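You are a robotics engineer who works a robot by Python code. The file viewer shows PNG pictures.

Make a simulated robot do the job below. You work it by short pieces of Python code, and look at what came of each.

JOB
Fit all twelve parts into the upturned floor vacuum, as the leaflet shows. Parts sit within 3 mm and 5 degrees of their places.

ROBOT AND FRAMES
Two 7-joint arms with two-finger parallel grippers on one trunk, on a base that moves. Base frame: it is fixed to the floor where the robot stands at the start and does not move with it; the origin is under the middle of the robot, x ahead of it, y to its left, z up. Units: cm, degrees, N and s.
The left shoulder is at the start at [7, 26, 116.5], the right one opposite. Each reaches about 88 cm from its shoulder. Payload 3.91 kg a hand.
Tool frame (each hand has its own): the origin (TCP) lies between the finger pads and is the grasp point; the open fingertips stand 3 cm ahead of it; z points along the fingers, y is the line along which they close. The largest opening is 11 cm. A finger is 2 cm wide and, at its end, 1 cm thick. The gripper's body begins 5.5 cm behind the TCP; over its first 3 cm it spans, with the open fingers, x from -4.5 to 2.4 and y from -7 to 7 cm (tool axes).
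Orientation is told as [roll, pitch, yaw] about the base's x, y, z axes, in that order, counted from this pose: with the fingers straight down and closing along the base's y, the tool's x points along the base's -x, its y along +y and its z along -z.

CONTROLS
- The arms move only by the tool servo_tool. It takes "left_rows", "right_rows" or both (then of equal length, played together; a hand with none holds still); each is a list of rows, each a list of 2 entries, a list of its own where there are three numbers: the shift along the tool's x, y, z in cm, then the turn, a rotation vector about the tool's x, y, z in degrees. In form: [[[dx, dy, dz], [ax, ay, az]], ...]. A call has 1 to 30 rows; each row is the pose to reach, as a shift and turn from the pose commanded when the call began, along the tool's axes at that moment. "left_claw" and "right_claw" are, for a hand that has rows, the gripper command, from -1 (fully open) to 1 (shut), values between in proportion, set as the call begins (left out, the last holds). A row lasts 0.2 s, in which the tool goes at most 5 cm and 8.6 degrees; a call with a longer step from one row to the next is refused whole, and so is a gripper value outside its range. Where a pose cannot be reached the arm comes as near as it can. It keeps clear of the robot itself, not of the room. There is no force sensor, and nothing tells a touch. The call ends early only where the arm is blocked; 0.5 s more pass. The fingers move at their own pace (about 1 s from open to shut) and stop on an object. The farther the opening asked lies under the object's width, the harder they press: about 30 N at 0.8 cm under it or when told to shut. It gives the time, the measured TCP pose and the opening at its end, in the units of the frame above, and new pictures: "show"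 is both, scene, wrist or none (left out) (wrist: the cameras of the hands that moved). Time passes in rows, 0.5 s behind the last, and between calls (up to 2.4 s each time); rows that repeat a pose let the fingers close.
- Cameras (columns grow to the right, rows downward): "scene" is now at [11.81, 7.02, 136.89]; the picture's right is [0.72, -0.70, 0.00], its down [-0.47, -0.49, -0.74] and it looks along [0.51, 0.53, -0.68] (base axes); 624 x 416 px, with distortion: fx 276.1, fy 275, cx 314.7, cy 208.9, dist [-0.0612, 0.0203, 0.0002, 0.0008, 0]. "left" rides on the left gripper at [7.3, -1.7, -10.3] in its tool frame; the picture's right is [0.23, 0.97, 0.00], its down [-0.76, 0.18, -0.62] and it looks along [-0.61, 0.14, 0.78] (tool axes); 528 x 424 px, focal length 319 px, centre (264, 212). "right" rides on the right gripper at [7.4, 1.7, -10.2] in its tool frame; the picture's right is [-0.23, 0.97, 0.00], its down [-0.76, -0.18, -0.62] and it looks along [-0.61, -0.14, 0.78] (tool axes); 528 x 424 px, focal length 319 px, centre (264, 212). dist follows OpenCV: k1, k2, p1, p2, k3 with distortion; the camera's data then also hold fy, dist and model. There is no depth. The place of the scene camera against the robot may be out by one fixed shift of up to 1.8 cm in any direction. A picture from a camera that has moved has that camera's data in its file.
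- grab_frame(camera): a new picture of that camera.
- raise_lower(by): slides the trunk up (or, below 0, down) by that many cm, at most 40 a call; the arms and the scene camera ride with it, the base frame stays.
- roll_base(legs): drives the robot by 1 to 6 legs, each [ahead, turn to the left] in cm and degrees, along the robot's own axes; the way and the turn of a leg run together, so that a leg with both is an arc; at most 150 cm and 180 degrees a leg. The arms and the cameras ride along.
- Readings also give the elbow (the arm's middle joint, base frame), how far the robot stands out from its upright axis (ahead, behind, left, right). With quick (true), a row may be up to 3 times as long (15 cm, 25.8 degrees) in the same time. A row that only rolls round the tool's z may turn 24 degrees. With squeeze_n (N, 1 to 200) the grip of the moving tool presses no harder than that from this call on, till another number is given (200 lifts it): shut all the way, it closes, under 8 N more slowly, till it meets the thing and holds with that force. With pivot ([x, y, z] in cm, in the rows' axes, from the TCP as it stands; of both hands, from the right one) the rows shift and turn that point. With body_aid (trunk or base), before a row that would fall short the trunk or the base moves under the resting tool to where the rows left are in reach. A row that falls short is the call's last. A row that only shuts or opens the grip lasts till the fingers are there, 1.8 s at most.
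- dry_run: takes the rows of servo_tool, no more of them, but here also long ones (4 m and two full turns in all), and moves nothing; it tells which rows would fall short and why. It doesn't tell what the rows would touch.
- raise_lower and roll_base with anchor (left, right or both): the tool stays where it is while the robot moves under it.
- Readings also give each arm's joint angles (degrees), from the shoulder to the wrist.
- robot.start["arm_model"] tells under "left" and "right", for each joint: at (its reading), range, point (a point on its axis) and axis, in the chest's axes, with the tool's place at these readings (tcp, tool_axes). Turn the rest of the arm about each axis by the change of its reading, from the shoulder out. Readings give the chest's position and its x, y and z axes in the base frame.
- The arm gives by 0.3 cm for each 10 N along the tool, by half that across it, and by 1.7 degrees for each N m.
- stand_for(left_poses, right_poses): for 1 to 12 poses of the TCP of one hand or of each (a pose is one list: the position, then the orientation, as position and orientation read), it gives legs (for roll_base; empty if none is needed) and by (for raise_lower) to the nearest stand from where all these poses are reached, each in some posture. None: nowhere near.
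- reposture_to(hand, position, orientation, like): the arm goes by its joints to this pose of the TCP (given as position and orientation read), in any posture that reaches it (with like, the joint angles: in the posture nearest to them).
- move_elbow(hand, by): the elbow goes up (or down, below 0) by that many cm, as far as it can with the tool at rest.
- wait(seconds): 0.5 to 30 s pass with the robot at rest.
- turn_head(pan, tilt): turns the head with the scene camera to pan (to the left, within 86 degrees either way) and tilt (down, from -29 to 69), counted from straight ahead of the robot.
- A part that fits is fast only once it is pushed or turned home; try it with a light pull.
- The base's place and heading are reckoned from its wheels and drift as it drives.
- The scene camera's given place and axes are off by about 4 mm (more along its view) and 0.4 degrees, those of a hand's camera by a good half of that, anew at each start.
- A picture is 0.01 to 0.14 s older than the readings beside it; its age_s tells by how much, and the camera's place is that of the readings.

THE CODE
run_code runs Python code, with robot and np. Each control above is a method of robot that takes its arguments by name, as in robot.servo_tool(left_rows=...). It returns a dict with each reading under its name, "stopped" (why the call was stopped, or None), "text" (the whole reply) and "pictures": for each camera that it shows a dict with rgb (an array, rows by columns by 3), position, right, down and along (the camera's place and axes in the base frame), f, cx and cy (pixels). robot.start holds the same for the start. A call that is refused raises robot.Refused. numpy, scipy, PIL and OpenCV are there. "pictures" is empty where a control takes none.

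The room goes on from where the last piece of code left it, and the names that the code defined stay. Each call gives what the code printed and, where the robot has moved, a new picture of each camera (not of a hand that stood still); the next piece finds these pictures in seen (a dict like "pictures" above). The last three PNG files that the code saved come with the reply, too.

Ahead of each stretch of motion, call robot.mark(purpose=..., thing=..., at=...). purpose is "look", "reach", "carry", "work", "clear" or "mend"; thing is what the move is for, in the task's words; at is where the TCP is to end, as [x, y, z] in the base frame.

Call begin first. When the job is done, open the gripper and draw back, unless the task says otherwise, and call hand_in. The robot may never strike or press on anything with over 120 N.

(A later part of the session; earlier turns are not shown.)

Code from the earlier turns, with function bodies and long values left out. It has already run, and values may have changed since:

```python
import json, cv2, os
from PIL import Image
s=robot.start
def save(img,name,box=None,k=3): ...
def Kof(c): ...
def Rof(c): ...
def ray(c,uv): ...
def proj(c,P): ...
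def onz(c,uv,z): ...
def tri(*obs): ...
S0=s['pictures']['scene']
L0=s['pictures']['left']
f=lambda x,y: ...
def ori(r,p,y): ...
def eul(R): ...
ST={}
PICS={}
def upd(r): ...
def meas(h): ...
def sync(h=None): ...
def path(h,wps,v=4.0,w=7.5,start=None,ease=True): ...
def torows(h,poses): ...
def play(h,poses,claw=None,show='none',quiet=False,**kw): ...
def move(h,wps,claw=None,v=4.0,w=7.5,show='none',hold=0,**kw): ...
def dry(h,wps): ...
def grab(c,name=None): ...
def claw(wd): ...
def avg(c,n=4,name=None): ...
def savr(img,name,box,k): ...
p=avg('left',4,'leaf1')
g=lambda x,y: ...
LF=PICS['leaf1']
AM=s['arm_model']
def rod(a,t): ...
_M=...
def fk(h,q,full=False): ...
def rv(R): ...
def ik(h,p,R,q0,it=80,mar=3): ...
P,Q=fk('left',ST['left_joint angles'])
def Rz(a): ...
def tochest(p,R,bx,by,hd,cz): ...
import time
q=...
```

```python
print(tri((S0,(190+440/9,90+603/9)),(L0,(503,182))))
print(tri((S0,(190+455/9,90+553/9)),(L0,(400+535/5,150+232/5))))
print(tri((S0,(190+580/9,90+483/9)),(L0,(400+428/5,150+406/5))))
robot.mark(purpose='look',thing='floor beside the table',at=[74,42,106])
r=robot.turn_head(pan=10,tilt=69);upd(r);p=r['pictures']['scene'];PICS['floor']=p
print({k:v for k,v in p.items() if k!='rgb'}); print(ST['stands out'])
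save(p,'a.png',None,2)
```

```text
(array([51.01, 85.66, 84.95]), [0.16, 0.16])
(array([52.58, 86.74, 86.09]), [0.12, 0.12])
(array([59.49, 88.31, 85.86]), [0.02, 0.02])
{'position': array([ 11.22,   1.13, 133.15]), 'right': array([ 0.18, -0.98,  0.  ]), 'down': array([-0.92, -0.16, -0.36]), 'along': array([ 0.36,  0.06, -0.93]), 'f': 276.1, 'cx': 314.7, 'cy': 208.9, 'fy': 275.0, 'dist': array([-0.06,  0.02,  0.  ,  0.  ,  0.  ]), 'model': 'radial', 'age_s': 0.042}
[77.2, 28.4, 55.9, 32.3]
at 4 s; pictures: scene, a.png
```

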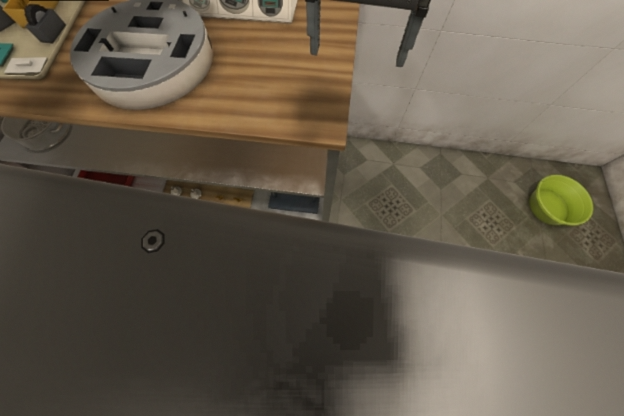

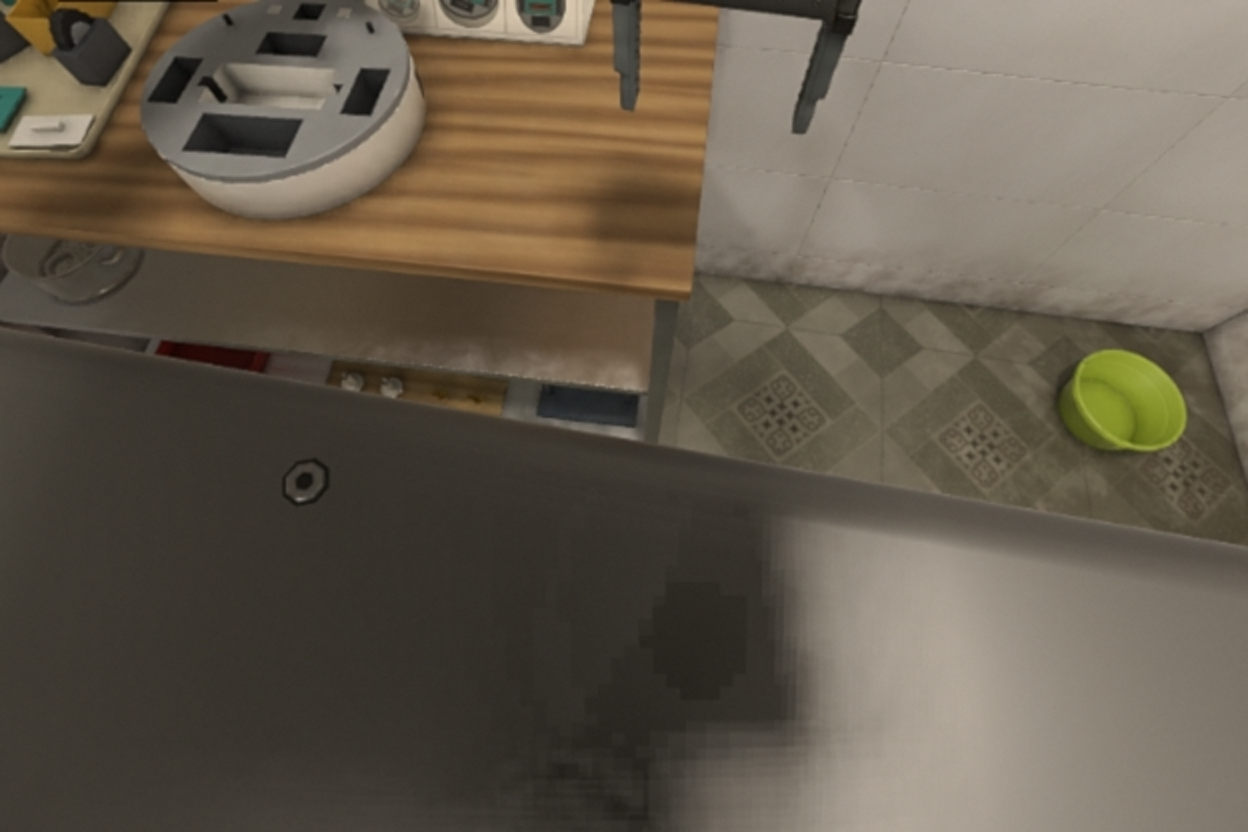

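```python
h9=lambda x,y:(190+x/9,90+y/9)
parts={'battery':((1175,232),86.5),'cover':((565,598),83.5),'wheelA':((808,405),88),'wheelB':((588,295),88),'roller':((650,175),84.5),'guard':((385,455),83.3),'bin':((812,290),87.5),'filter':((245,295),87),'lid':((935,245),83.5),'brushA':((712,262),84.5),'brushB':((495,322),84.5),'caster':((1043,295),86.5)}
PP={k:onz(S0,h9(*uv),z) for k,(uv,z) in parts.items()}
for k,v in PP.items(): print(k,v)
F=PICS['floor']
print('table edge',onz(F,(346,147),82.4),onz(F,(0,115),82.4),onz(S0,(160,133),82.4),onz(S0,(466,351),82.4))
print('floor at wall',onz(F,(348,137),0),onz(F,(602,165),0))
print('leg',onz(S0,(207,246),0))
VP={'vbin':[53,52.5,92],'vwL':[61,63,92],'vwR':[62,42,92],'vbat':[68,53,90],'vpinL':[71.7,63,92],'vpinR':[73,44.8,92],'vcast':[75,54,92]}
def score(h,bx,by,hd,cz):
    out={}
    for k,p in {**PP,**VP}.items():
        pc,_=tochest(np.array(p)+[0,0,1.5],np.eye(3),bx,by,hd,cz)
        sh=np.array([7,26 if h=='left' else -26,0]); w=pc+[0,0,19]-sh
        out[k]=np.linalg.norm(w)
    return out
for st in [(11,62,3),(8,66,-30),(8,70,-45),(8,76,-60),(10,85,-87),(10,75,-87)]:
    o=score('left',*st,112); print(st,' '.join('%s %.0f'%(k,v) for k,v in o.items()))
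```

```text
battery [93.39 87.5  86.5 ]
cover [55.82 84.71 83.5 ]
wheelA [67.99 83.65 88.  ]
wheelB [67.54 98.82 88.  ]
roller [ 82.15 115.03  84.5 ]
guard [ 57.13 100.65  83.3 ]
bin [75.62 92.97 87.5 ]
filter [ 57.49 112.08  87.  ]
lid [88.49 99.64 83.5 ]
brushA [ 77.99 104.13  84.5 ]
brushB [ 66.73 106.12  84.5 ]
caster [84.16 86.84 86.5 ]
table edge [46.01  0.44 82.4 ] [41.23 83.46 82.4 ] [ 39.04 130.91  82.4 ] [45.83  0.8  82.4 ]
floor at wall [109.52  -0.9    0.  ] [ 118.11 -148.24    0.  ]
leg [ 40.97 136.88   0.  ]
(11, 62, 3) battery 77 cover 40 wheelA 52 wheelB 52 roller 71 guard 43 bin 59 filter 47 lid 73 brushA 64 brushB 54 caster 68 vbin 51 vwL 51 vwR 65 vbat 62 vpinL 61 vpinR 71 vcast 68
(8, 66, -30) battery 67 cover 30 wheelA 41 wheelB 43 roller 63 guard 35 bin 49 filter 41 lid 64 brushA 55 brushB 45 caster 57 vbin 42 vwL 40 vwR 55 vbat 52 vpinL 50 vpinR 61 vcast 57
(8, 70, -45) battery 62 cover 26 wheelA 37 wheelB 39 roller 60 guard 32 bin 45 filter 39 lid 60 brushA 52 brushB 43 caster 53 vbin 38 vwL 36 vwR 52 vbat 48 vpinL 45 vpinR 57 vcast 53
(8, 76, -60) battery 60 cover 23 wheelA 34 wheelB 37 roller 58 guard 30 bin 43 filter 38 lid 58 brushA 49 brushB 41 caster 51 vbin 36 vwL 34 vwR 50 vbat 45 vpinL 43 vpinR 55 vcast 50
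(10, 85, -87) battery 58 cover 22 wheelA 32 wheelB 37 roller 58 guard 31 bin 42 filter 39 lid 57 brushA 49 brushB 41 caster 49 vbin 32 vwL 30 vwR 45 vbat 41 vpinL 39 vpinR 50 vcast 46
(10, 75, -87) battery 60 cover 26 wheelA 35 wheelB 43 roller 65 guard 38 bin 46 filter 48 lid 61 brushA 55 brushB 48 caster 51 vbin 24 vwL 25 vwR 38 vbat 36 vpinL 36 vpinR 44 vcast 42
at 4 s; pictures: none, as the robot has not moved
```

```python
qL=[-15,134,19,108,-72,39,100]
def margins(q,h='left'):
    rg=_M[h][5]; return np.minimum(q-rg[:,0],rg[:,1]-q)
for st in [(5.5,88,-87,112),(5.5,88,-87,106),(5.5,88,-87,100),(5.5,80,-87,106)]:
    print(st)
    for k,p in {**PP,**VP}.items():
        row=''
        for z in ((87,102) if k in PP else (92.5,104)):
            pc,Rc=tochest([p[0],p[1],z],ori(0,0,-150),*st)
            q,e=ik('left',pc,Rc,[0,120,0,90,-50,20,30],60)
            row+=' %s e%.1f m%.0f |'%(np.round(q).astype(int),e,margins(q)[:6].min())
        print('  %-8s'%k,row)
```

```text
(5.5, 88, -87, 112)
  battery   [ 32 109 -87  54 -52  43 -12] e0.0 m32 | [ 10 119 -73  48 -59  61 -19] e0.0 m25 |
  cover     [  3 135 -94 141   0   0  24] e3.4 m3 | [ 58 144 -49 141 -81  38  36] e3.8 m3 |
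  wheelA    [ 50 133 -86 127 -54   6  24] e0.0 m14 | [ 48 144 -59 125 -72  28  22] e0.0 m3 |
  wheelB    [  35  143 -115  121  -18   12    2] e0.0 m4 | [ 48 144 -78 103 -81  33 -12] e6.6 m3 |
  roller    [  70  135 -113   56  -65   32  -48] e0.0 m12 | [  48  137 -108   53  -67   52  -51] e0.0 m10 |
  guard     [  28  144 -132  137    0   -1   -6] e0.0 m3 | [ 48 144 -73 141 -81  20  26] e11.8 m3 |
  bin       [ 55 136 -97 107 -52  15   1] e0.0 m11 | [ 53 144 -70 102 -80  28  -7] e0.0 m3 |
  filter    [  33  144 -144  121    0   12  -14] e2.2 m3 | [   3  144 -144  120   19   32   -9] e4.6 m3 |
  lid       [  53  123 -106   65  -52   36  -21] e0.0 m24 | [ 33 129 -91  60 -61  52 -29] e0.0 m18 |
  brushA    [  61  141 -106   91  -55   22  -20] e0.0 m6 | [ 53 144 -83  80 -81  33 -33] e1.1 m3 |
  brushB    [  35  143 -129  115   -8   16   -6] e0.0 m4 | [ 44 144 -95  84 -81  46 -39] e8.1 m3 |
  caster    [ 44 123 -89  87 -51  25   0] e0.0 m24 | [ 30 134 -71  84 -61  40  -5] e0.0 m13 |
  vbin      [-27 126  12 127 -56  14  81] e0.0 m17 | [-12 132  13 123 -63  32  77] e0.0 m15 |
  vwL       [  8 120 -25 130 -59  13  62] e0.0 m14 | [ 14 132 -18 126 -64  32  59] e0.0 m15 |
  vwR       [-42 132  15  94 -53  28  61] e0.0 m15 | [-30 138  12  89 -62  41  55] e0.0 m9 |
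  vbat      [-19 121  -6 103 -57  22  51] e0.0 m26 | [-10 132  -8  99 -62  37  46] e0.0 m15 |
  vpinL     [  9 119 -34 109 -58  20  40] e0.0 m26 | [  9 132 -28 105 -63  35  37] e0.0 m15 |
  vpinR     [-41 128   4  78 -52  36  44] e0.0 m19 | [-32 137  -2  73 -59  49  37] e0.0 m10 |
  vcast     [-20 120 -11  90 -56  28  38] e0.0 m27 | [-14 131 -14  85 -61  42  34] e0.0 m16 |
(5.5, 88, -87, 106)
  battery   [ 24 114 -79  53 -56  48 -15] e0.0 m28 | [  1 122 -75  42 -58  74 -22] e0.0 m25 |
  cover     [ 35 144 -80 141 -41  16  31] e4.2 m3 | [ 51 144 -36 141 -81  46  42] e4.4 m3 |
  wheelA    [ 49 138 -75 128 -60  14  24] e0.0 m9 | [ 45 144 -49 119 -81  36  17] e1.3 m3 |
  wheelB    [ 65 144 -86 113 -81  16  -3] e4.1 m3 | [ 33 144 -82  88 -81  52 -29] e8.3 m3 |
  roller    [  62  137 -109   57  -67   38  -49] e0.0 m10 | [  38  136 -112   47  -67   66  -55] e0.0 m11 |
  guard     [ 61 144 -87 141 -81   8  24] e8.3 m3 | [ 40 144 -65 141 -81  27  28] e15.0 m3 |
  bin       [ 51 141 -87 107 -58  21   0] e0.0 m6 | [ 41 144 -67  93 -81  38 -14] e1.8 m3 |
  filter    [  20  144 -144  122    9   19  -13] e2.7 m3 | [  -6  144 -144  116   23   41   -7] e6.6 m3 |
  lid       [ 46 126 -98  64 -57  41 -24] e0.0 m21 | [ 24 131 -90  53 -63  63 -34] e0.0 m16 |
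  brushA    [ 69 144 -88  87 -80  17 -29] e0.0 m3 | [ 41 144 -84  72 -81  46 -40] e1.6 m3 |
  brushB    [  19  144 -132  116    7   24   -3] e0.0 m3 | [  31  144 -102   74  -81   66  -55] e8.3 m3 |
  caster    [ 39 127 -80  87 -57  30  -2] e0.0 m20 | [ 23 138 -68  79 -64  49 -10] e0.0 m9 |
  vbin      [-18 129  12 126 -60  24  80] e0.0 m18 | [ -7 137  14 118 -66  42  73] e0.0 m10 |
  vwL       [ 12 126 -22 129 -61  23  61] e0.0 m15 | [ 15 137 -14 121 -68  41  54] e0.0 m10 |
  vwR       [-35 134  14  92 -58  34  58] e0.0 m13 | [-27 144   9  83 -65  49  50] e0.0 m3 |
  vbat      [-13 126  -7 102 -60  30  49] e0.0 m21 | [ -9 138  -8  94 -65  46  42] e0.0 m9 |
  vpinL     [  9 126 -31 108 -60  28  39] e0.0 m21 | [  8 138 -26 100 -66  44  32] e0.0 m9 |
  vpinR     [-35 132   1  76 -56  42  41] e0.0 m15 | [-31 143  -7  67 -61  59  32] e0.0 m4 |
  vcast     [-16 126 -13  88 -58  35  36] e0.0 m21 | [-14 138 -16  80 -64  51  28] e0.0 m9 |
(5.5, 88, -87, 100)
  battery   [ 15 118 -74  50 -58  56 -18] e0.0 m26 | [ -5 124 -83  35 -49  88 -18] e0.0 m23 |
  cover     [ 60 144 -57 141 -79  33  34] e4.1 m3 | [ 50 144 -23 141 -81  53  49] e7.0 m3 |
  wheelA    [ 47 143 -65 126 -66  24  23] e0.0 m4 | [ 39 144 -45 110 -81  42  13] e5.1 m3 |
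  wheelB    [ 54 144 -80 108 -81  27  -7] e5.7 m3 | [ 13 144 -99  74 -81  83 -59] e8.5 m3 |
  roller    [  52  137 -108   55  -67   47  -49] e0.0 m10 | [  30  135 -121   42  -58   82  -52] e0.0 m12 |
  guard     [ 52 144 -77 141 -81  17  25] e10.5 m3 | [ 35 144 -58 141 -81  32  31] e18.8 m3 |
  bin       [ 51 144 -77 105 -70  27  -4] e0.0 m3 | [ 24 144 -71  77 -81  57 -29] e3.7 m3 |
  filter    [   8  144 -144  121   16   28  -10] e3.8 m3 | [ -11  144 -144  111   25   51   -6] e8.9 m3 |
  lid       [ 37 128 -92  62 -60  48 -27] e0.0 m19 | [ 14 130 -96  44 -61  80 -38] e0.0 m17 |
  brushA    [ 59 144 -84  83 -81  27 -31] e0.7 m3 | [ 28 144 -89  63 -81  61 -50] e1.6 m3 |
  brushB    [ 50 144 -94  89 -81  38 -32] e7.7 m3 | [  19  144 -114   68  -81   86  -72] e7.4 m3 |
  caster    [ 33 132 -74  85 -60  36  -4] e0.0 m15 | [ 14 141 -68  72 -65  60 -16] e0.0 m6 |
  vbin      [-11 133  13 123 -63  33  77] e0.0 m14 | [ -4 143  13 110 -70  51  65] e0.0 m4 |
  vwL       [ 15 132 -17 126 -65  33  58] e0.0 m15 | [ 14 144 -11 114 -72  50  46] e0.0 m3 |
  vwR       [-30 139  12  88 -62  41  55] e0.0 m8 | [-26 144  16  74 -81  51  37] e0.8 m3 |
  vbat      [-10 132  -8  99 -63  38  46] e0.0 m15 | [ -9 144  -9  86 -71  55  33] e0.0 m3 |
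  vpinL     [  9 132 -28 105 -63  36  36] e0.0 m15 | [  5 144 -25  92 -70  53  24] e0.0 m3 |
  vpinR     [-32 137  -2  72 -59  49  37] e0.0 m10 | [-32 144  -1  54 -81  61  14] e1.1 m3 |
  vcast     [-14 132 -15  85 -61  43  33] e0.0 m15 | [-16 144 -19  71 -68  62  19] e0.0 m3 |
(5.5, 80, -87, 106)
  battery   [ 35 114 -95  47 -55  52 -24] e0.0 m29 | [ 10 120 -92  36 -54  80 -28] e0.0 m27 |
  cover     [ 67 144 -78 141 -81  18  26] e5.2 m3 | [ 48 144 -48 141 -81  40  35] e10.5 m3 |
  wheelA    [ 70 144 -79 124 -81  13   9] e0.5 m3 | [ 42 144 -62 108 -81  38   0] e6.0 m3 |
  wheelB    [  21  144 -131  114    6   26   -3] e0.0 m3 | [  32  144 -102   73  -81   65  -56] e7.7 m3 |
  roller    [  67  128 -136   31  -59   61  -58] e0.0 m11 | [  47  131 -141   30  -42   85  -45] e0.0 m6 |
  guard     [  16  144 -144  128   14   16  -12] e1.4 m3 | [ 36 144 -81 141 -81  13  23] e18.5 m3 |
  bin       [ 69 144 -86  95 -81  16 -20] e0.7 m3 | [ 38 144 -81  78 -81  47 -34] e3.2 m3 |
  filter    [  28  144 -144  110   -7   27  -17] e5.9 m3 | [   9  144 -144  103    2   49  -17] e8.9 m3 |
  lid       [  52  125 -110   51  -57   48  -36] e0.0 m22 | [  29  126 -110   39  -59   76  -43] e0.0 m21 |
  brushA    [ 69 144 -95  70 -81  22 -46] e0.6 m3 | [ 43 144 -95  60 -81  50 -55] e0.8 m3 |
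  brushB    [  28  144 -143  105    9   31   -9] e0.0 m3 | [  37  144 -117   62  -81   71  -71] e6.5 m3 |
  caster    [ 46 132 -91  83 -57  31 -12] e0.0 m15 | [ 28 140 -79  75 -64  51 -21] e0.0 m7 |
  vbin      [  0 126  -2 139 -60  22  81] e0.0 m5 | [ 10 135   4 130 -67  43  74] e0.0 m12 |
  vwL       [ 31 131 -39 137 -63  22  55] e0.0 m7 | [ 30 141 -25 129 -71  42  48] e0.0 m6 |
  vwR       [-19 128   4 108 -60  28  61] e0.0 m19 | [-11 138   3 100 -66  44  53] e0.0 m9 |
  vbat      [  7 126 -25 113 -60  26  47] e0.0 m21 | [  7 137 -19 105 -67  43  40] e0.0 m10 |
  vpinL     [ 26 130 -47 115 -62  26  33] e0.0 m17 | [ 21 141 -38 107 -68  42  26] e0.0 m6 |
  vpinR     [-17 126 -10  91 -59  34  40] e0.0 m21 | [-14 138 -13  83 -64  50  32] e0.0 m9 |
  vcast     [  4 125 -30  99 -60  31  34] e0.0 m22 | [  2 137 -27  91 -65  47  26] e0.0 m10 |
at 4 s; pictures: none, as the robot has not moved
```

```python
from scipy import ndimage
def rodv(a,t):
    K=np.array([[0,-a[2],a[1]],[a[2],0,-a[0]],[-a[1],a[0],0]]); return np.eye(3)+np.sin(t)[:,None,None]*K+(1-np.cos(t))[:,None,None]*(K@K)
def reachmap(h,fam,N=500000,reps=8):
    at,pt,ax,tcp,TA,rg=_M[h]; G=np.full((70,70,30),-1.);rng=np.random.default_rng(0)
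    for rep in range(reps):
        q=rng.uniform(rg[:,0],rg[:,1],(N,7))
        if fam=='A': q[:,1]=rng.uniform(95,147,N); q[:,0]=rng.uniform(-66,90,N)
        if fam=='B': q[:,1]=rng.uniform(-23,85,N); q[:,0]=rng.uniform(20,170,N)
        R=np.tile(np.eye(3),(N,1,1));t=np.zeros((N,3))
        for i in range(6):
            if i==4:
                d=np.einsum('nji,j->ni',R,[0,0,-1.]); u=ax[5]; v=np.cross(ax[4],u)
                th=np.degrees(np.arctan2(-(d@u),d@v))+at[4]; q[:,4]=(th+90)%180-90
            if i==5:
                d=np.einsum('nji,j->ni',R,[0,0,-1.]); u=TA[:,2]; v=np.cross(ax[5],u)
                q[:,5]=(np.degrees(np.arctan2(d@v,d@u))+at[5]+180)%360-180
            Ri=rodv(ax[i],np.radians(q[:,i]-at[i])); t=t+np.einsum('nij,nj->ni',R,pt[i]-Ri@pt[i]); R=R@Ri
        P=R@tcp+t; m=np.minimum(q-rg[:,0],rg[:,1]-q)[:,:6]; m[:,3]=np.minimum(m[:,3],q[:,3]-15); m=m.min(1)
        ix=np.round((P-[-60,-105,-60])/[2.5,3,2.5]).astype(int); ok=(m>0)&(ix>=0).all(1)&(ix<G.shape).all(1)
        np.maximum.at(G,tuple(ix[ok].T),m[ok])
    return G
t0=time.time();GA=reachmap('left','A');GB=reachmap('left','B');print(time.time()-t0)
def look(G,P):
    return ndimage.map_coordinates(G,((P-[-60,-105,-60])/[2.5,3,2.5]).T,order=1,cval=-1)
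TG=np.array([[p[0],p[1],z] for k,p in PP.items() for z in(87,100)]+[[p[0],p[1],z] for k,p in VP.items() for z in(92.5,103)])
for nm,G in(('A',GA),('B',GB)):
  for W in(32.3,26):
    res=[]
    for hd in range(-110,1,5):
        a=np.radians(hd-3.2); ext=W*abs(np.sin(a))+29*abs(np.cos(a))
        for by in range(50,108,3):
            for gap in(2,5,8,12):
                bx=46-0.0565*by-ext-gap
                for cz in(112,116.6,121,125,129):
                    m=look(G,(TG-[bx,by,cz])@Rz(hd)); res.append((round(m.min(),1),round(np.sort(m)[:6].mean(),1),round(bx,1),by,hd,cz,gap))
    res.sort(reverse=True);print(nm,W);[print('  ',[float(y) for y in x]) for x in res[:8]]
```

```text
35.938475608825684
A 32.3
   [8.4, 10.1, -0.8, 71.0, -65.0, 112.0, 2.0]
   [8.3, 9.8, -2.4, 86.0, -80.0, 116.6, 8.0]
   [7.3, 9.0, -2.4, 86.0, -80.0, 112.0, 8.0]
   [7.0, 10.5, -1.1, 80.0, -75.0, 116.6, 5.0]
   [6.9, 8.9, -1.2, 83.0, -75.0, 116.6, 5.0]
   [6.6, 9.2, -1.1, 80.0, -75.0, 112.0, 5.0]
   [6.1, 8.3, -0.4, 92.0, -85.0, 116.6, 8.0]
   [6.0, 9.5, -2.7, 77.0, -70.0, 112.0, 5.0]
A 26
   [8.4, 9.9, -0.9, 71.0, -65.0, 112.0, 8.0]
   [8.0, 10.4, -1.9, 80.0, -75.0, 116.6, 12.0]
   [7.9, 9.8, -1.9, 80.0, -75.0, 112.0, 12.0]
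   [7.2, 8.8, 0.9, 68.0, -60.0, 112.0, 5.0]
   [7.2, 8.1, 3.1, 62.0, -55.0, 112.0, 2.0]
   [6.6, 8.7, -2.1, 83.0, -75.0, 116.6, 12.0]
   [6.0, 9.3, -1.7, 77.0, -75.0, 112.0, 12.0]
   [5.8, 8.6, 0.7, 71.0, -70.0, 112.0, 8.0]
B 32.3
   [8.3, 9.3, -0.0, 98.0, -80.0, 121.0, 5.0]
   [7.9, 11.2, 0.1, 95.0, -80.0, 125.0, 5.0]
   [7.8, 12.1, 1.3, 92.0, -75.0, 129.0, 2.0]
   [7.5, 9.7, -1.4, 83.0, -65.0, 116.6, 2.0]
   [7.4, 11.6, -0.3, 89.0, -70.0, 121.0, 2.0]
   [7.1, 11.3, -1.4, 83.0, -65.0, 121.0, 2.0]
   [7.1, 10.7, 0.1, 95.0, -80.0, 121.0, 5.0]
   [6.9, 12.1, -0.2, 86.0, -70.0, 125.0, 2.0]
B 26
   [9.0, 10.3, -0.1, 86.0, -60.0, 121.0, 5.0]
   [8.9, 10.2, 2.1, 65.0, -50.0, 112.0, 2.0]
   [8.2, 9.2, 1.8, 86.0, -55.0, 121.0, 2.0]
   [7.9, 11.1, 2.0, 68.0, -50.0, 112.0, 2.0]
   [7.7, 11.9, 2.1, 65.0, -50.0, 116.6, 2.0]
   [7.6, 9.1, 0.9, 92.0, -65.0, 125.0, 5.0]
   [7.5, 12.1, 1.4, 92.0, -75.0, 129.0, 8.0]
   [7.3, 12.1, 0.5, 74.0, -60.0, 125.0, 5.0]
at 4 s; pictures: none, as the robot has not moved
```

```python
robot.mark(purpose='look',thing='floor beside the table',at=[74,42,106])
r=robot.turn_head(pan=86,tilt=32);upd(r);p=r['pictures']['scene'];PICS['floor2']=p
save(p,'a.png',None,2)
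for st in [(-0.5,82,-76,116.6),(0,80,-75,114)]:
    print(st)
    for k,p in {**PP,**VP}.items():
        row=''
        for z in ((87,102) if k in PP else (92.5,104)):
            pc,Rc=tochest([p[0],p[1],z],ori(0,0,-150),*st)
            q,e=ik('left',pc,Rc,[0,120,0,90,-50,20,30],60)
            row+=' %s e%.1f m%.0f |'%(np.round(q).astype(int),e,margins(q)[:6].min())
        print('  %-8s'%k,row)
```

```text
(-0.5, 82, -76, 116.6)
  battery   [-63 100 -25  30  -4  64  22] e0.0 m3 | [-32 110 -50  29 -29  77   0] e0.0 m27 |
  cover     [ 45 123 -88 138 -48  -9  28] e0.0 m6 | [ 37 144 -61 141 -53  19  30] e0.1 m3 |
  wheelA    [ 39 118 -80 113 -48   7  15] e0.0 m29 | [ 35 132 -59 114 -61  24  14] e0.0 m15 |
  wheelB    [  55  131 -103  106  -45   11   -7] e0.0 m16 | [ 47 143 -80 107 -61  26 -10] e0.0 m4 |
  roller    [  69  110 -139   37  -38   55  -33] e0.0 m8 | [  39  115 -114   35  -50   68  -42] e0.0 m32 |
  guard     [  59  143 -110  125  -44    0   -7] e0.0 m4 | [ 58 144 -76 122 -81  21  -3] e4.6 m3 |
  bin       [ 44 119 -92  91 -45  19  -4] e0.0 m28 | [ 34 131 -72  92 -59  32  -8] e0.0 m16 |
  filter    [  48  142 -129  110  -18   13  -20] e0.0 m5 | [ 54 144 -94  89 -81  34 -42] e6.7 m3 |
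  lid       [ 32  99 -99  38 -42  53 -21] e0.0 m36 | [  6 110 -77  36 -52  66 -29] e0.0 m32 |
  brushA    [  54  120 -107   74  -45   29  -21] e0.0 m27 | [ 38 130 -86  74 -58  40 -27] e0.0 m17 |
  brushB    [  61  137 -110  100  -46   14  -19] e0.0 m10 | [ 62 144 -80  96 -81  22 -28] e0.5 m3 |
  caster    [ 22 106 -70  67 -50  30  -8] e0.0 m34 | [ 10 120 -57  68 -57  44 -11] e0.0 m27 |
  vbin      [-41 129  17 120 -51  11  70] e0.0 m18 | [-24 132  18 119 -59  26  68] e0.0 m15 |
  vwL       [-13 115 -10 120 -56  10  50] e0.0 m24 | [ -1 127 -11 119 -61  26  49] e0.0 m20 |
  vwR       [-55 138  20  86 -47  28  54] e0.0 m9 | [-42 141  19  84 -58  39  49] e0.0 m6 |
  vbat      [-41 125   7  93 -50  23  43] e0.0 m22 | [-27 131   3  92 -58  35  39] e0.0 m16 |
  vpinL     [-19 115 -11  97 -56  20  30] e0.0 m28 | [ -9 127 -16  96 -59  33  29] e0.0 m20 |
  vpinR     [-58 136  10  67 -42  40  41] e0.0 m8 | [-47 141   5  64 -52  51  34] e0.0 m6 |
  vcast     [-45 125   4  78 -47  32  33] e0.0 m21 | [-33 132  -2  76 -56  43  28] e0.0 m15 |
(0, 80, -75, 114)
  battery   [-45 102 -36  34 -18  64   8] e0.0 m21 | [-28 112 -54  29 -31  79  -3] e0.0 m27 |
  cover     [ 47 128 -85 140 -51  -5  27] e0.0 m4 | [ 47 144 -54 141 -66  25  28] e0.1 m3 |
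  wheelA    [ 40 122 -78 115 -51   9  14] e0.0 m25 | [ 35 136 -57 114 -63  28  12] e0.0 m11 |
  wheelB    [  55  134 -100  107  -49   13  -10] e0.0 m13 | [ 51 144 -75 105 -72  27 -15] e0.0 m3 |
  roller    [  63  111 -134   36  -40   57  -36] e0.0 m13 | [  35  116 -116   32  -47   74  -42] e0.0 m30 |
  guard     [  45  143 -111  125  -30    5   -7] e0.0 m4 | [ 53 144 -74 117 -81  26  -9] e5.9 m3 |
  bin       [ 44 122 -90  93 -48  21  -6] e0.0 m25 | [ 33 134 -70  91 -60  35 -11] e0.0 m13 |
  filter    [  44  144 -128  109  -18   17  -22] e0.0 m3 | [ 49 144 -95  82 -81  41 -51] e6.9 m3 |
  lid       [ 28 101 -93  38 -46  53 -25] e0.0 m36 | [  4 112 -78  35 -52  71 -30] e0.0 m32 |
  brushA    [  52  123 -104   75  -48   30  -24] e0.0 m24 | [ 35 132 -85  72 -60  44 -31] e0.0 m15 |
  brushB    [  59  139 -106  100  -49   17  -22] e0.0 m8 | [ 56 144 -79  92 -81  27 -33] e1.2 m3 |
  caster    [ 23 109 -69  70 -52  31  -9] e0.0 m32 | [ 10 123 -57  68 -58  46 -13] e0.0 m24 |
  vbin      [-36 128  17 124 -53  12  71] e0.0 m19 | [-19 133  18 121 -61  30  68] e0.0 m14 |
  vwL       [ -7 118 -14 123 -57  12  50] e0.0 m21 | [  4 129 -12 121 -62  30  48] e0.0 m18 |
  vwR       [-50 137  20  90 -50  28  54] e0.0 m10 | [-38 141  19  87 -60  40  49] e0.0 m6 |
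  vbat      [-35 125   5  97 -53  24  43] e0.0 m22 | [-22 133   2  94 -60  37  38] e0.0 m14 |
  vpinL     [-13 117 -16 100 -57  21  30] e0.0 m27 | [ -6 129 -17  97 -61  36  28] e0.0 m18 |
  vpinR     [-53 135  10  72 -46  39  39] e0.0 m12 | [-43 141   5  67 -55  51  32] e0.0 m6 |
  vcast     [-39 125   2  82 -50  32  32] e0.0 m22 | [-29 133  -4  78 -58  44  26] e0.0 m14 |
at 6 s; pictures: scene, a.png
```

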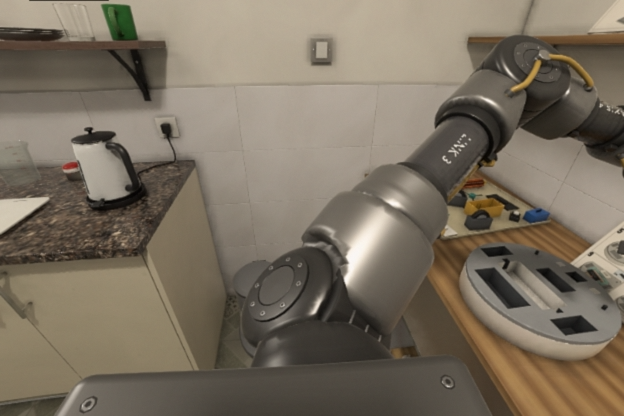

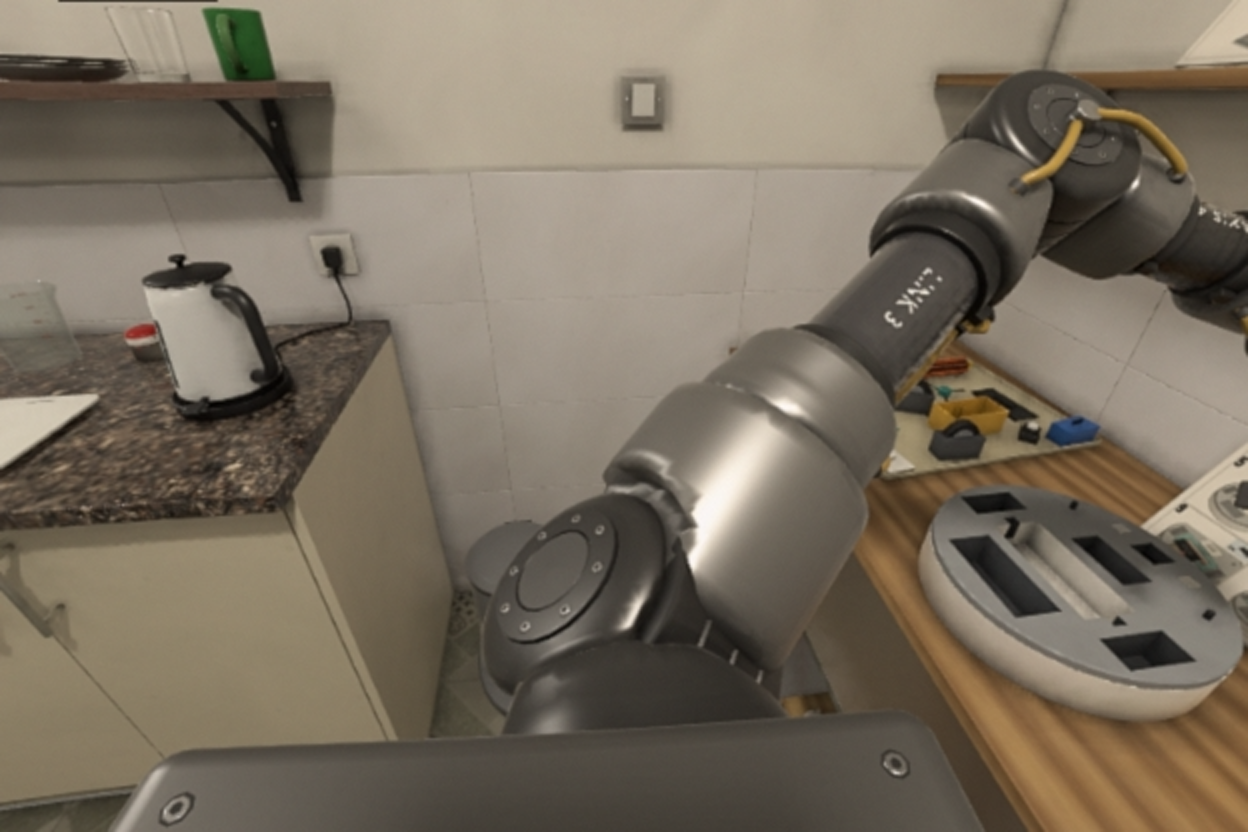

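```python
F2=PICS['floor2'];print({k:v for k,v in F2.items() if k!='rgb'})
for z in(85,90,95): print(z,'counter near corner',onz(F2,(141,250),z),'far corner',onz(F2,(195,161),z),'front left',onz(F2,(0,258),z))
print('cabinet floor far',onz(F2,(227,294),0),'floor near',onz(F2,(214,367),0), 'front bottom',onz(F2,(0,403),10))
for z in(0,25,35,45): print(z,'bin lid left',onz(F2,(233,280),z),'back',onz(F2,(260,261),z),'bottom',onz(F2,(250,355),z))
save(F2,'a.png',(200,240,440,380),5)
save(S0,'b.png',(130,150,330,330),5)
```

```text
{'position': array([  5.78,  10.59, 138.75]), 'right': array([ 1.  , -0.07, -0.  ]), 'down': array([-0.04, -0.53, -0.85]), 'along': array([ 0.06,  0.85, -0.53]), 'f': 276.1, 'cx': 314.7, 'cy': 208.9, 'fy': 275.0, 'dist': array([-0.06,  0.02,  0.  ,  0.  ,  0.  ]), 'model': 'radial', 'age_s': 0.052}
85 counter near corner [-42.16  76.52  85.  ] far corner [-46.67 147.41  85.  ] front left [-83.31  75.41  85.  ]
90 counter near corner [-37.7   70.39  90.  ] far corner [-41.79 134.69  90.  ] front left [-75.02  69.38  90.  ]
95 counter near corner [-33.24  64.26  95.  ] far corner [-36.91 121.96  95.  ] front left [-66.74  63.35  95.  ]
cabinet floor far [-41.73 133.     0.  ] floor near [-39.45  85.94   0.  ] front bottom [-123.25   70.7    10.  ]
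0 bin lid left [-39.97 144.99   0.  ] back [-23.45 162.69   0.  ] bottom [-22.12  91.28   0.  ]
25 bin lid left [-31.73 120.77  25.  ] back [-18.18 135.28  25.  ] bottom [-17.1   76.74  25.  ]
35 bin lid left [-28.43 111.08  35.  ] back [-16.07 124.32  35.  ] bottom [-15.08  70.92  35.  ]
45 bin lid left [-25.13 101.4   45.  ] back [-13.97 113.36  45.  ] bottom [-13.07  65.11  45.  ]
at 6 s; pictures: a.png, b.png
```

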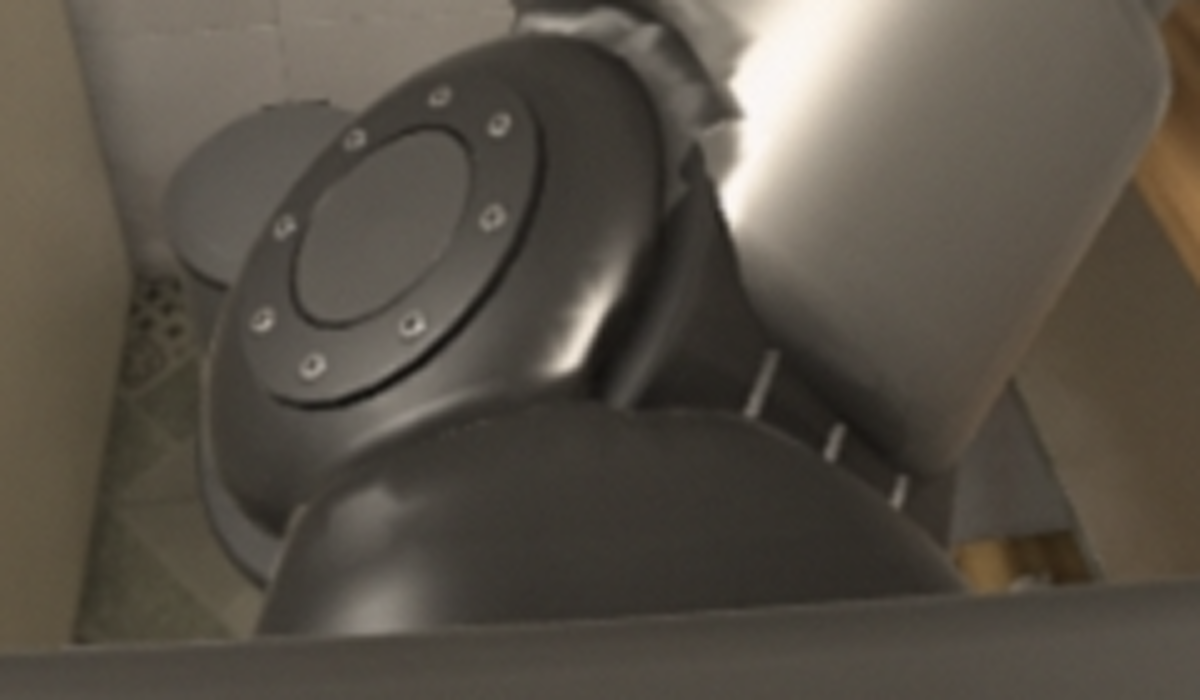

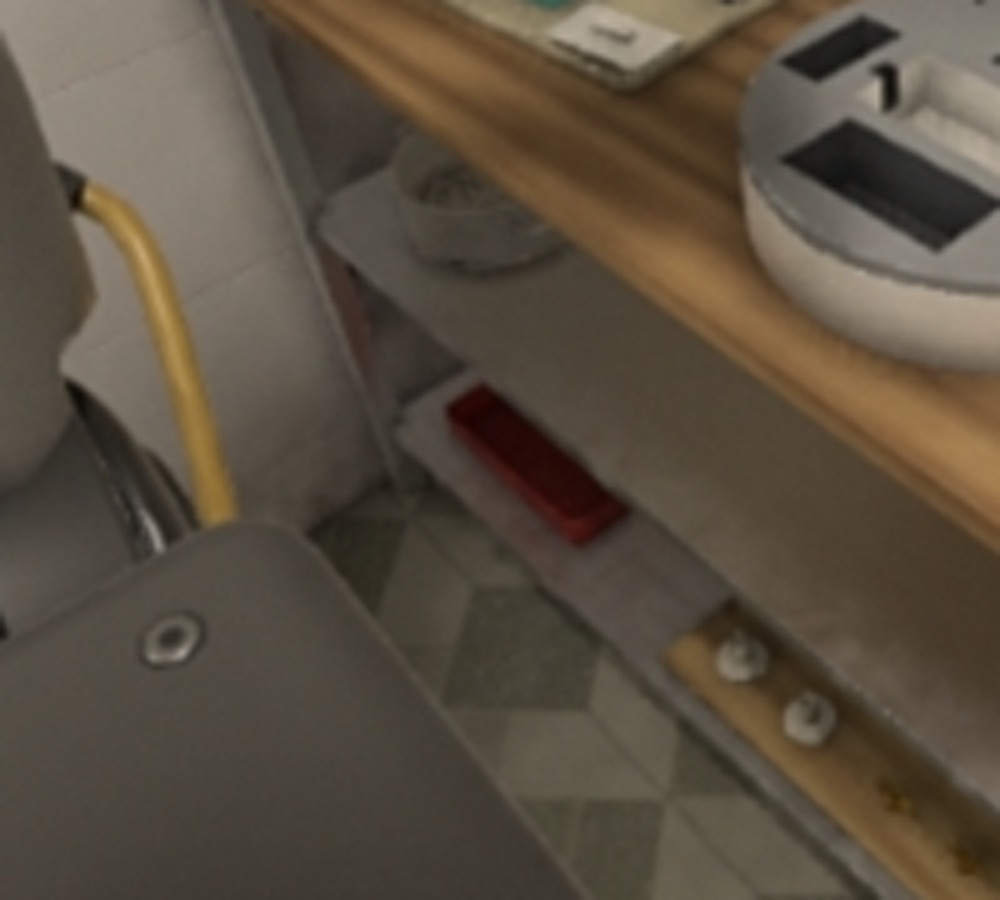

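```python
sync('right')
wp=[([42,0,107],ori(0,38,8))]
r=dry('right',wp)
if 'every row' not in r['text']:
    wp=[([42,0,107],ori(0,38,-8))]; r=dry('right',wp)
if 'every row' in r['text']:
    robot.mark(purpose='look',thing='room for the base beside the table',at=[42,0,107])
    move('right',wp); p=grab('right','base'); save(p,'a.png',None,2); print(ST['stands out'],ST['right_joint angles'])
```

```text
every row is in reach
right t 7.7 at [ 42.05  -0.04 106.82] [-0.1 37.7  8.1] err [ 0.05 -0.04 -0.18] 0.3 w 11.03
[77.2, 28.4, 55.8, 32.6] [130.0, -10.4, -134.3, 85.1, -34.4, 80.9, -173.6]
at 8 s; pictures: scene, right, a.png
```

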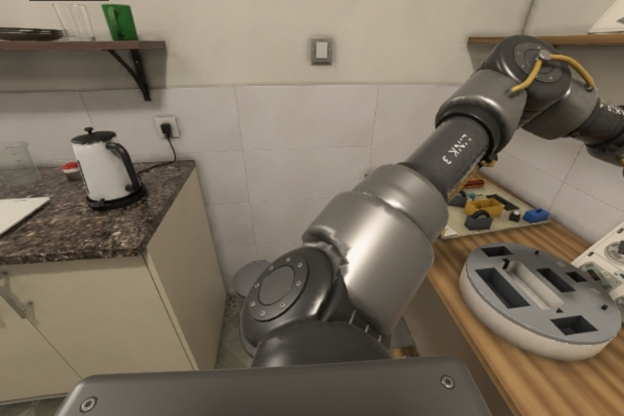

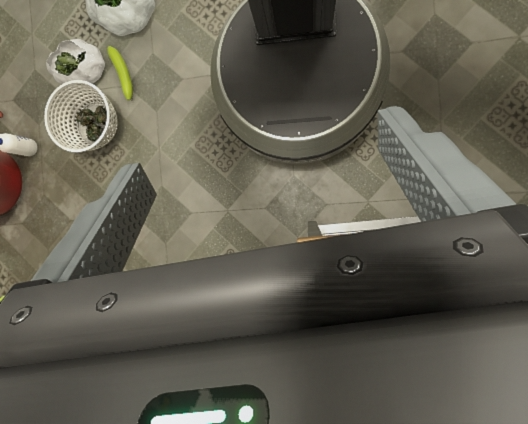

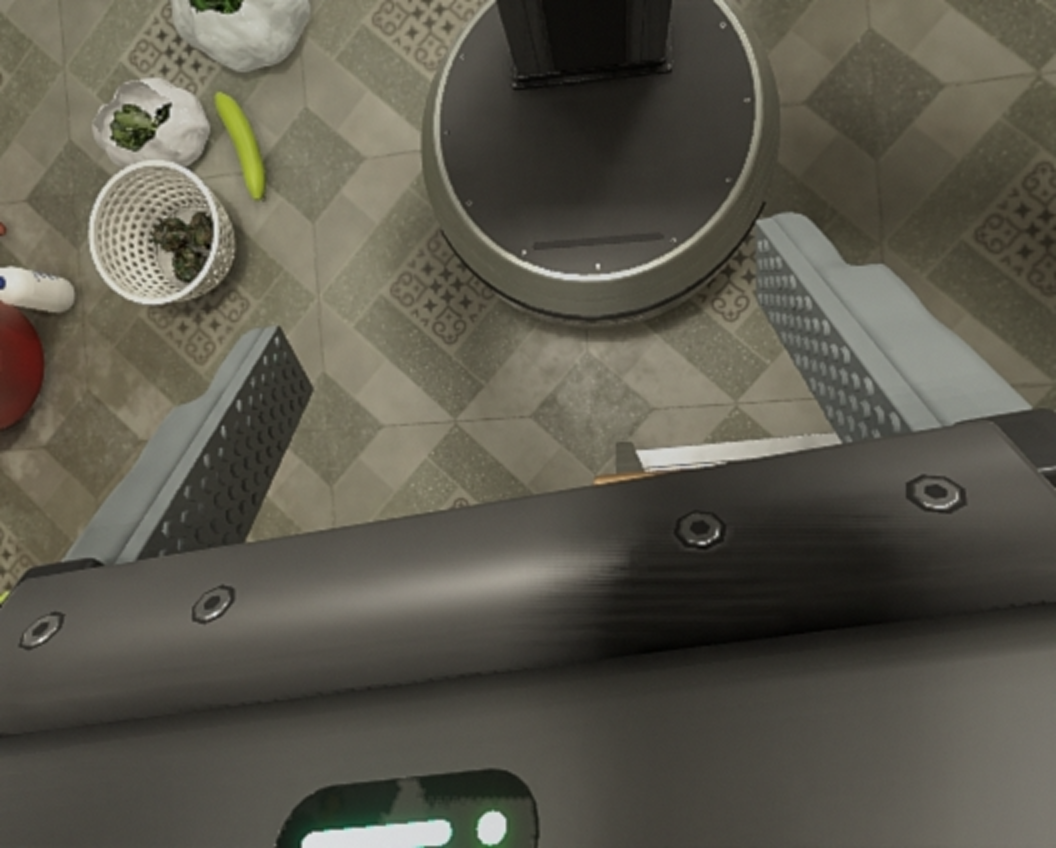

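```python
B=PICS['base']
for uv in[(211,72),(390,62),(300,161)]: print(onz(B,uv,10),onz(B,uv,20))
TG=np.array([[p[0],p[1],z] for k,p in PP.items() for z in(87,100)]+[[p[0],p[1],z] for k,p in VP.items() for z in(92.5,103)])
for nm,G in(('A',GA),('B',GB)):
    res=[]
    for hd in range(-100,1,5):
        for by in range(50,83,2):
            for gap in(4,6,8,10,12,14):
                bx=46-0.0565*by-28.4-gap
                for cz in(108,112,116.6,121,125,129):
                    m=look(G,(TG-[bx,by,cz])@Rz(hd)); res.append((round(np.sort(m)[:3].mean(),1),round(m.min(),1),round(np.sort(m)[:8].mean(),1),round(bx,1),by,hd,cz,gap))
    res.sort(reverse=True);print(nm);[print('  ',[float(y) for y in x]) for x in res[:10]]
```

```text
[ -5.34 -30.36  10.  ] [ -0.99 -27.43  20.  ]
[-2.61 29.69 10.  ] [ 1.48 27.15 20.  ]
[27.64 -0.59 10.  ] [28.98 -0.37 20.  ]
A
   [9.3, 8.0, 11.6, -0.4, 70.0, -65.0, 112.0, 14.0]
   [9.3, 7.2, 10.9, -0.7, 76.0, -70.0, 116.6, 14.0]
   [9.1, 6.7, 11.2, -0.9, 80.0, -75.0, 116.6, 14.0]
   [8.4, 6.7, 10.8, -0.6, 74.0, -70.0, 112.0, 14.0]
   [8.3, 7.0, 10.4, 1.9, 66.0, -60.0, 116.6, 12.0]
   [8.3, 6.9, 10.6, 1.9, 66.0, -60.0, 112.0, 12.0]
   [8.3, 6.6, 10.9, -1.0, 82.0, -75.0, 116.6, 14.0]
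   [8.3, 5.1, 11.1, 1.6, 70.0, -65.0, 116.6, 12.0]
   [8.2, 7.2, 10.6, -0.7, 76.0, -70.0, 112.0, 14.0]
   [8.1, 5.6, 11.5, -0.6, 74.0, -70.0, 116.6, 14.0]
B
   [11.5, 3.4, 14.9, 8.0, 64.0, -40.0, 129.0, 6.0]
   [11.4, 4.6, 14.7, 3.8, 68.0, -50.0, 125.0, 10.0]
   [11.4, 2.5, 15.4, 10.1, 62.0, -35.0, 129.0, 4.0]
   [11.3, 3.1, 15.3, 5.6, 70.0, -50.0, 129.0, 8.0]
   [11.2, 4.3, 14.6, 5.9, 66.0, -50.0, 129.0, 8.0]
   [11.2, 3.7, 15.0, 5.8, 68.0, -50.0, 129.0, 8.0]
   [11.2, 3.6, 15.3, 3.6, 70.0, -55.0, 125.0, 10.0]
   [11.1, 5.4, 15.0, 1.3, 76.0, -60.0, 125.0, 12.0]
   [11.1, 4.3, 15.2, 3.3, 76.0, -60.0, 129.0, 10.0]
   [11.0, 5.4, 14.6, 1.2, 78.0, -60.0, 125.0, 12.0]
at 8 s; pictures: none, as the robot has not moved
```

```python
robot.mark(purpose='reach',thing='stand beside the tray and the vacuum',at=[67,21,106])
r=robot.roll_base(legs=[[0,-89],[-74,0],[0,21.3]]);upd(r);sync();print(r['text'])
```

```text
time_s: 19.5
left_position: [41.22, -6.93, 105.86]
left_orientation: [0.2, -42.1, -93.0]
left_grip_width: 11.02
left_joint angles: [-55.3, 142.2, 35.8, 78.1, -29.3, 6.2, 132.9]
left_elbow: [46.31, 33.42, 131.96]
right_position: [-1.13, 24.46, 106.95]
right_orientation: [0.0, 37.8, -80.8]
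right_grip_width: 11.03
right_joint angles: [130.0, -10.4, -134.2, 85.1, -34.3, 80.9, -173.4]
right_elbow: [-18.2, 29.19, 138.45]
trunk travel left (down, up): [-67.5, 26.5]
robot x, y, heading: [-1.75, 66.2, -89.0]
stands out: [77.2, 28.4, 55.9, 32.6]
chest position: [-1.95, 66.12, 116.57]
chest axes: [[0.0208, -0.9998, -0.0002], [0.9998, 0.0208, -0.0002], [0.0002, -0.0002, 1.0]]
head pan, tilt: [85.9, 32.0]
stopped in leg 2: the robot was blocked (the scanner: something stands in the base's way); the commanded pose is now the measured one
at 20 s; pictures: scene, right, left
```

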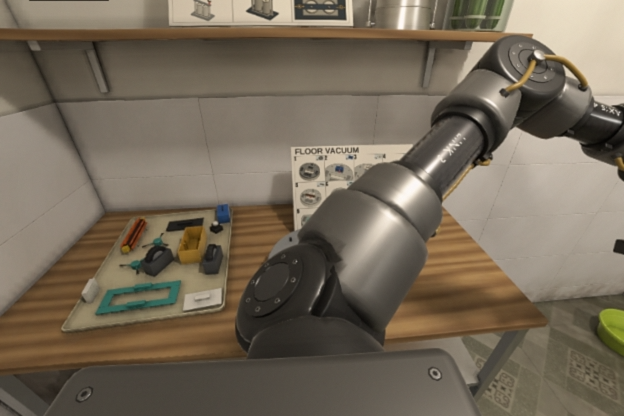

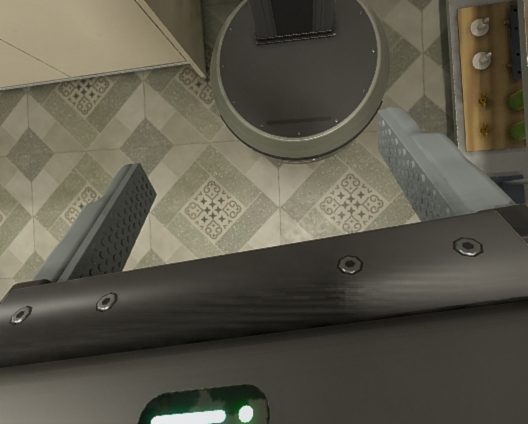

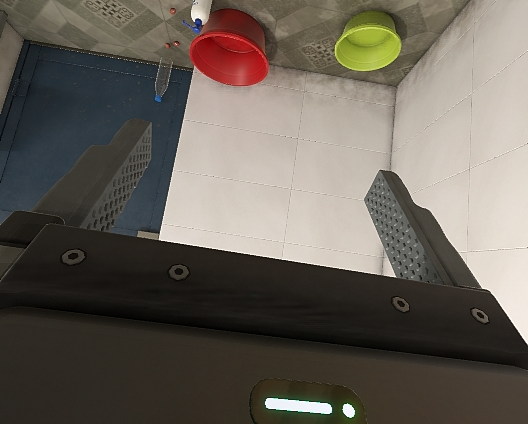

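```python
B2=avg('right',2,'base2'); S2=avg('scene',4,'sc2')
save(B2,'a.png',(100,0,528,220),3)
print('counter corner bottom',onz(B2,(207,80),0),onz(B2,(207,80),10),'plinth',onz(B2,(185,63),0),onz(B2,(0,89),0))
print('table',onz(S2,(547,324),82.4),onz(S2,(0,371),82.4),onz(S2,(105,213),82.4))
print({k:v for k,v in S2.items() if k!='rgb'})
save(S2,'b.png',(50,190,250,340),7)
```

```text
counter corner bottom [-37.19  72.57   0.  ] [-34.03  68.51  10.  ] plinth [-45.82  79.73   0.  ] [-127.79   75.57    0.  ]
table [44.57  4.11 82.4 ] [ 39.7  123.21  82.4 ] [ 99.72 137.58  82.4 ]
{'position': array([  8.74,  60.71, 138.75]), 'right': array([-0.05, -1.  , -0.  ]), 'down': array([-0.53,  0.03, -0.85]), 'along': array([ 0.85, -0.04, -0.53]), 'f': 276.1, 'cx': 314.7, 'cy': 208.9, 'fy': 275.0, 'dist': array([-0.06,  0.02,  0.  ,  0.  ,  0.  ]), 'model': 'radial', 'age_s': 0.05}
at 20 s; pictures: a.png, b.png
```

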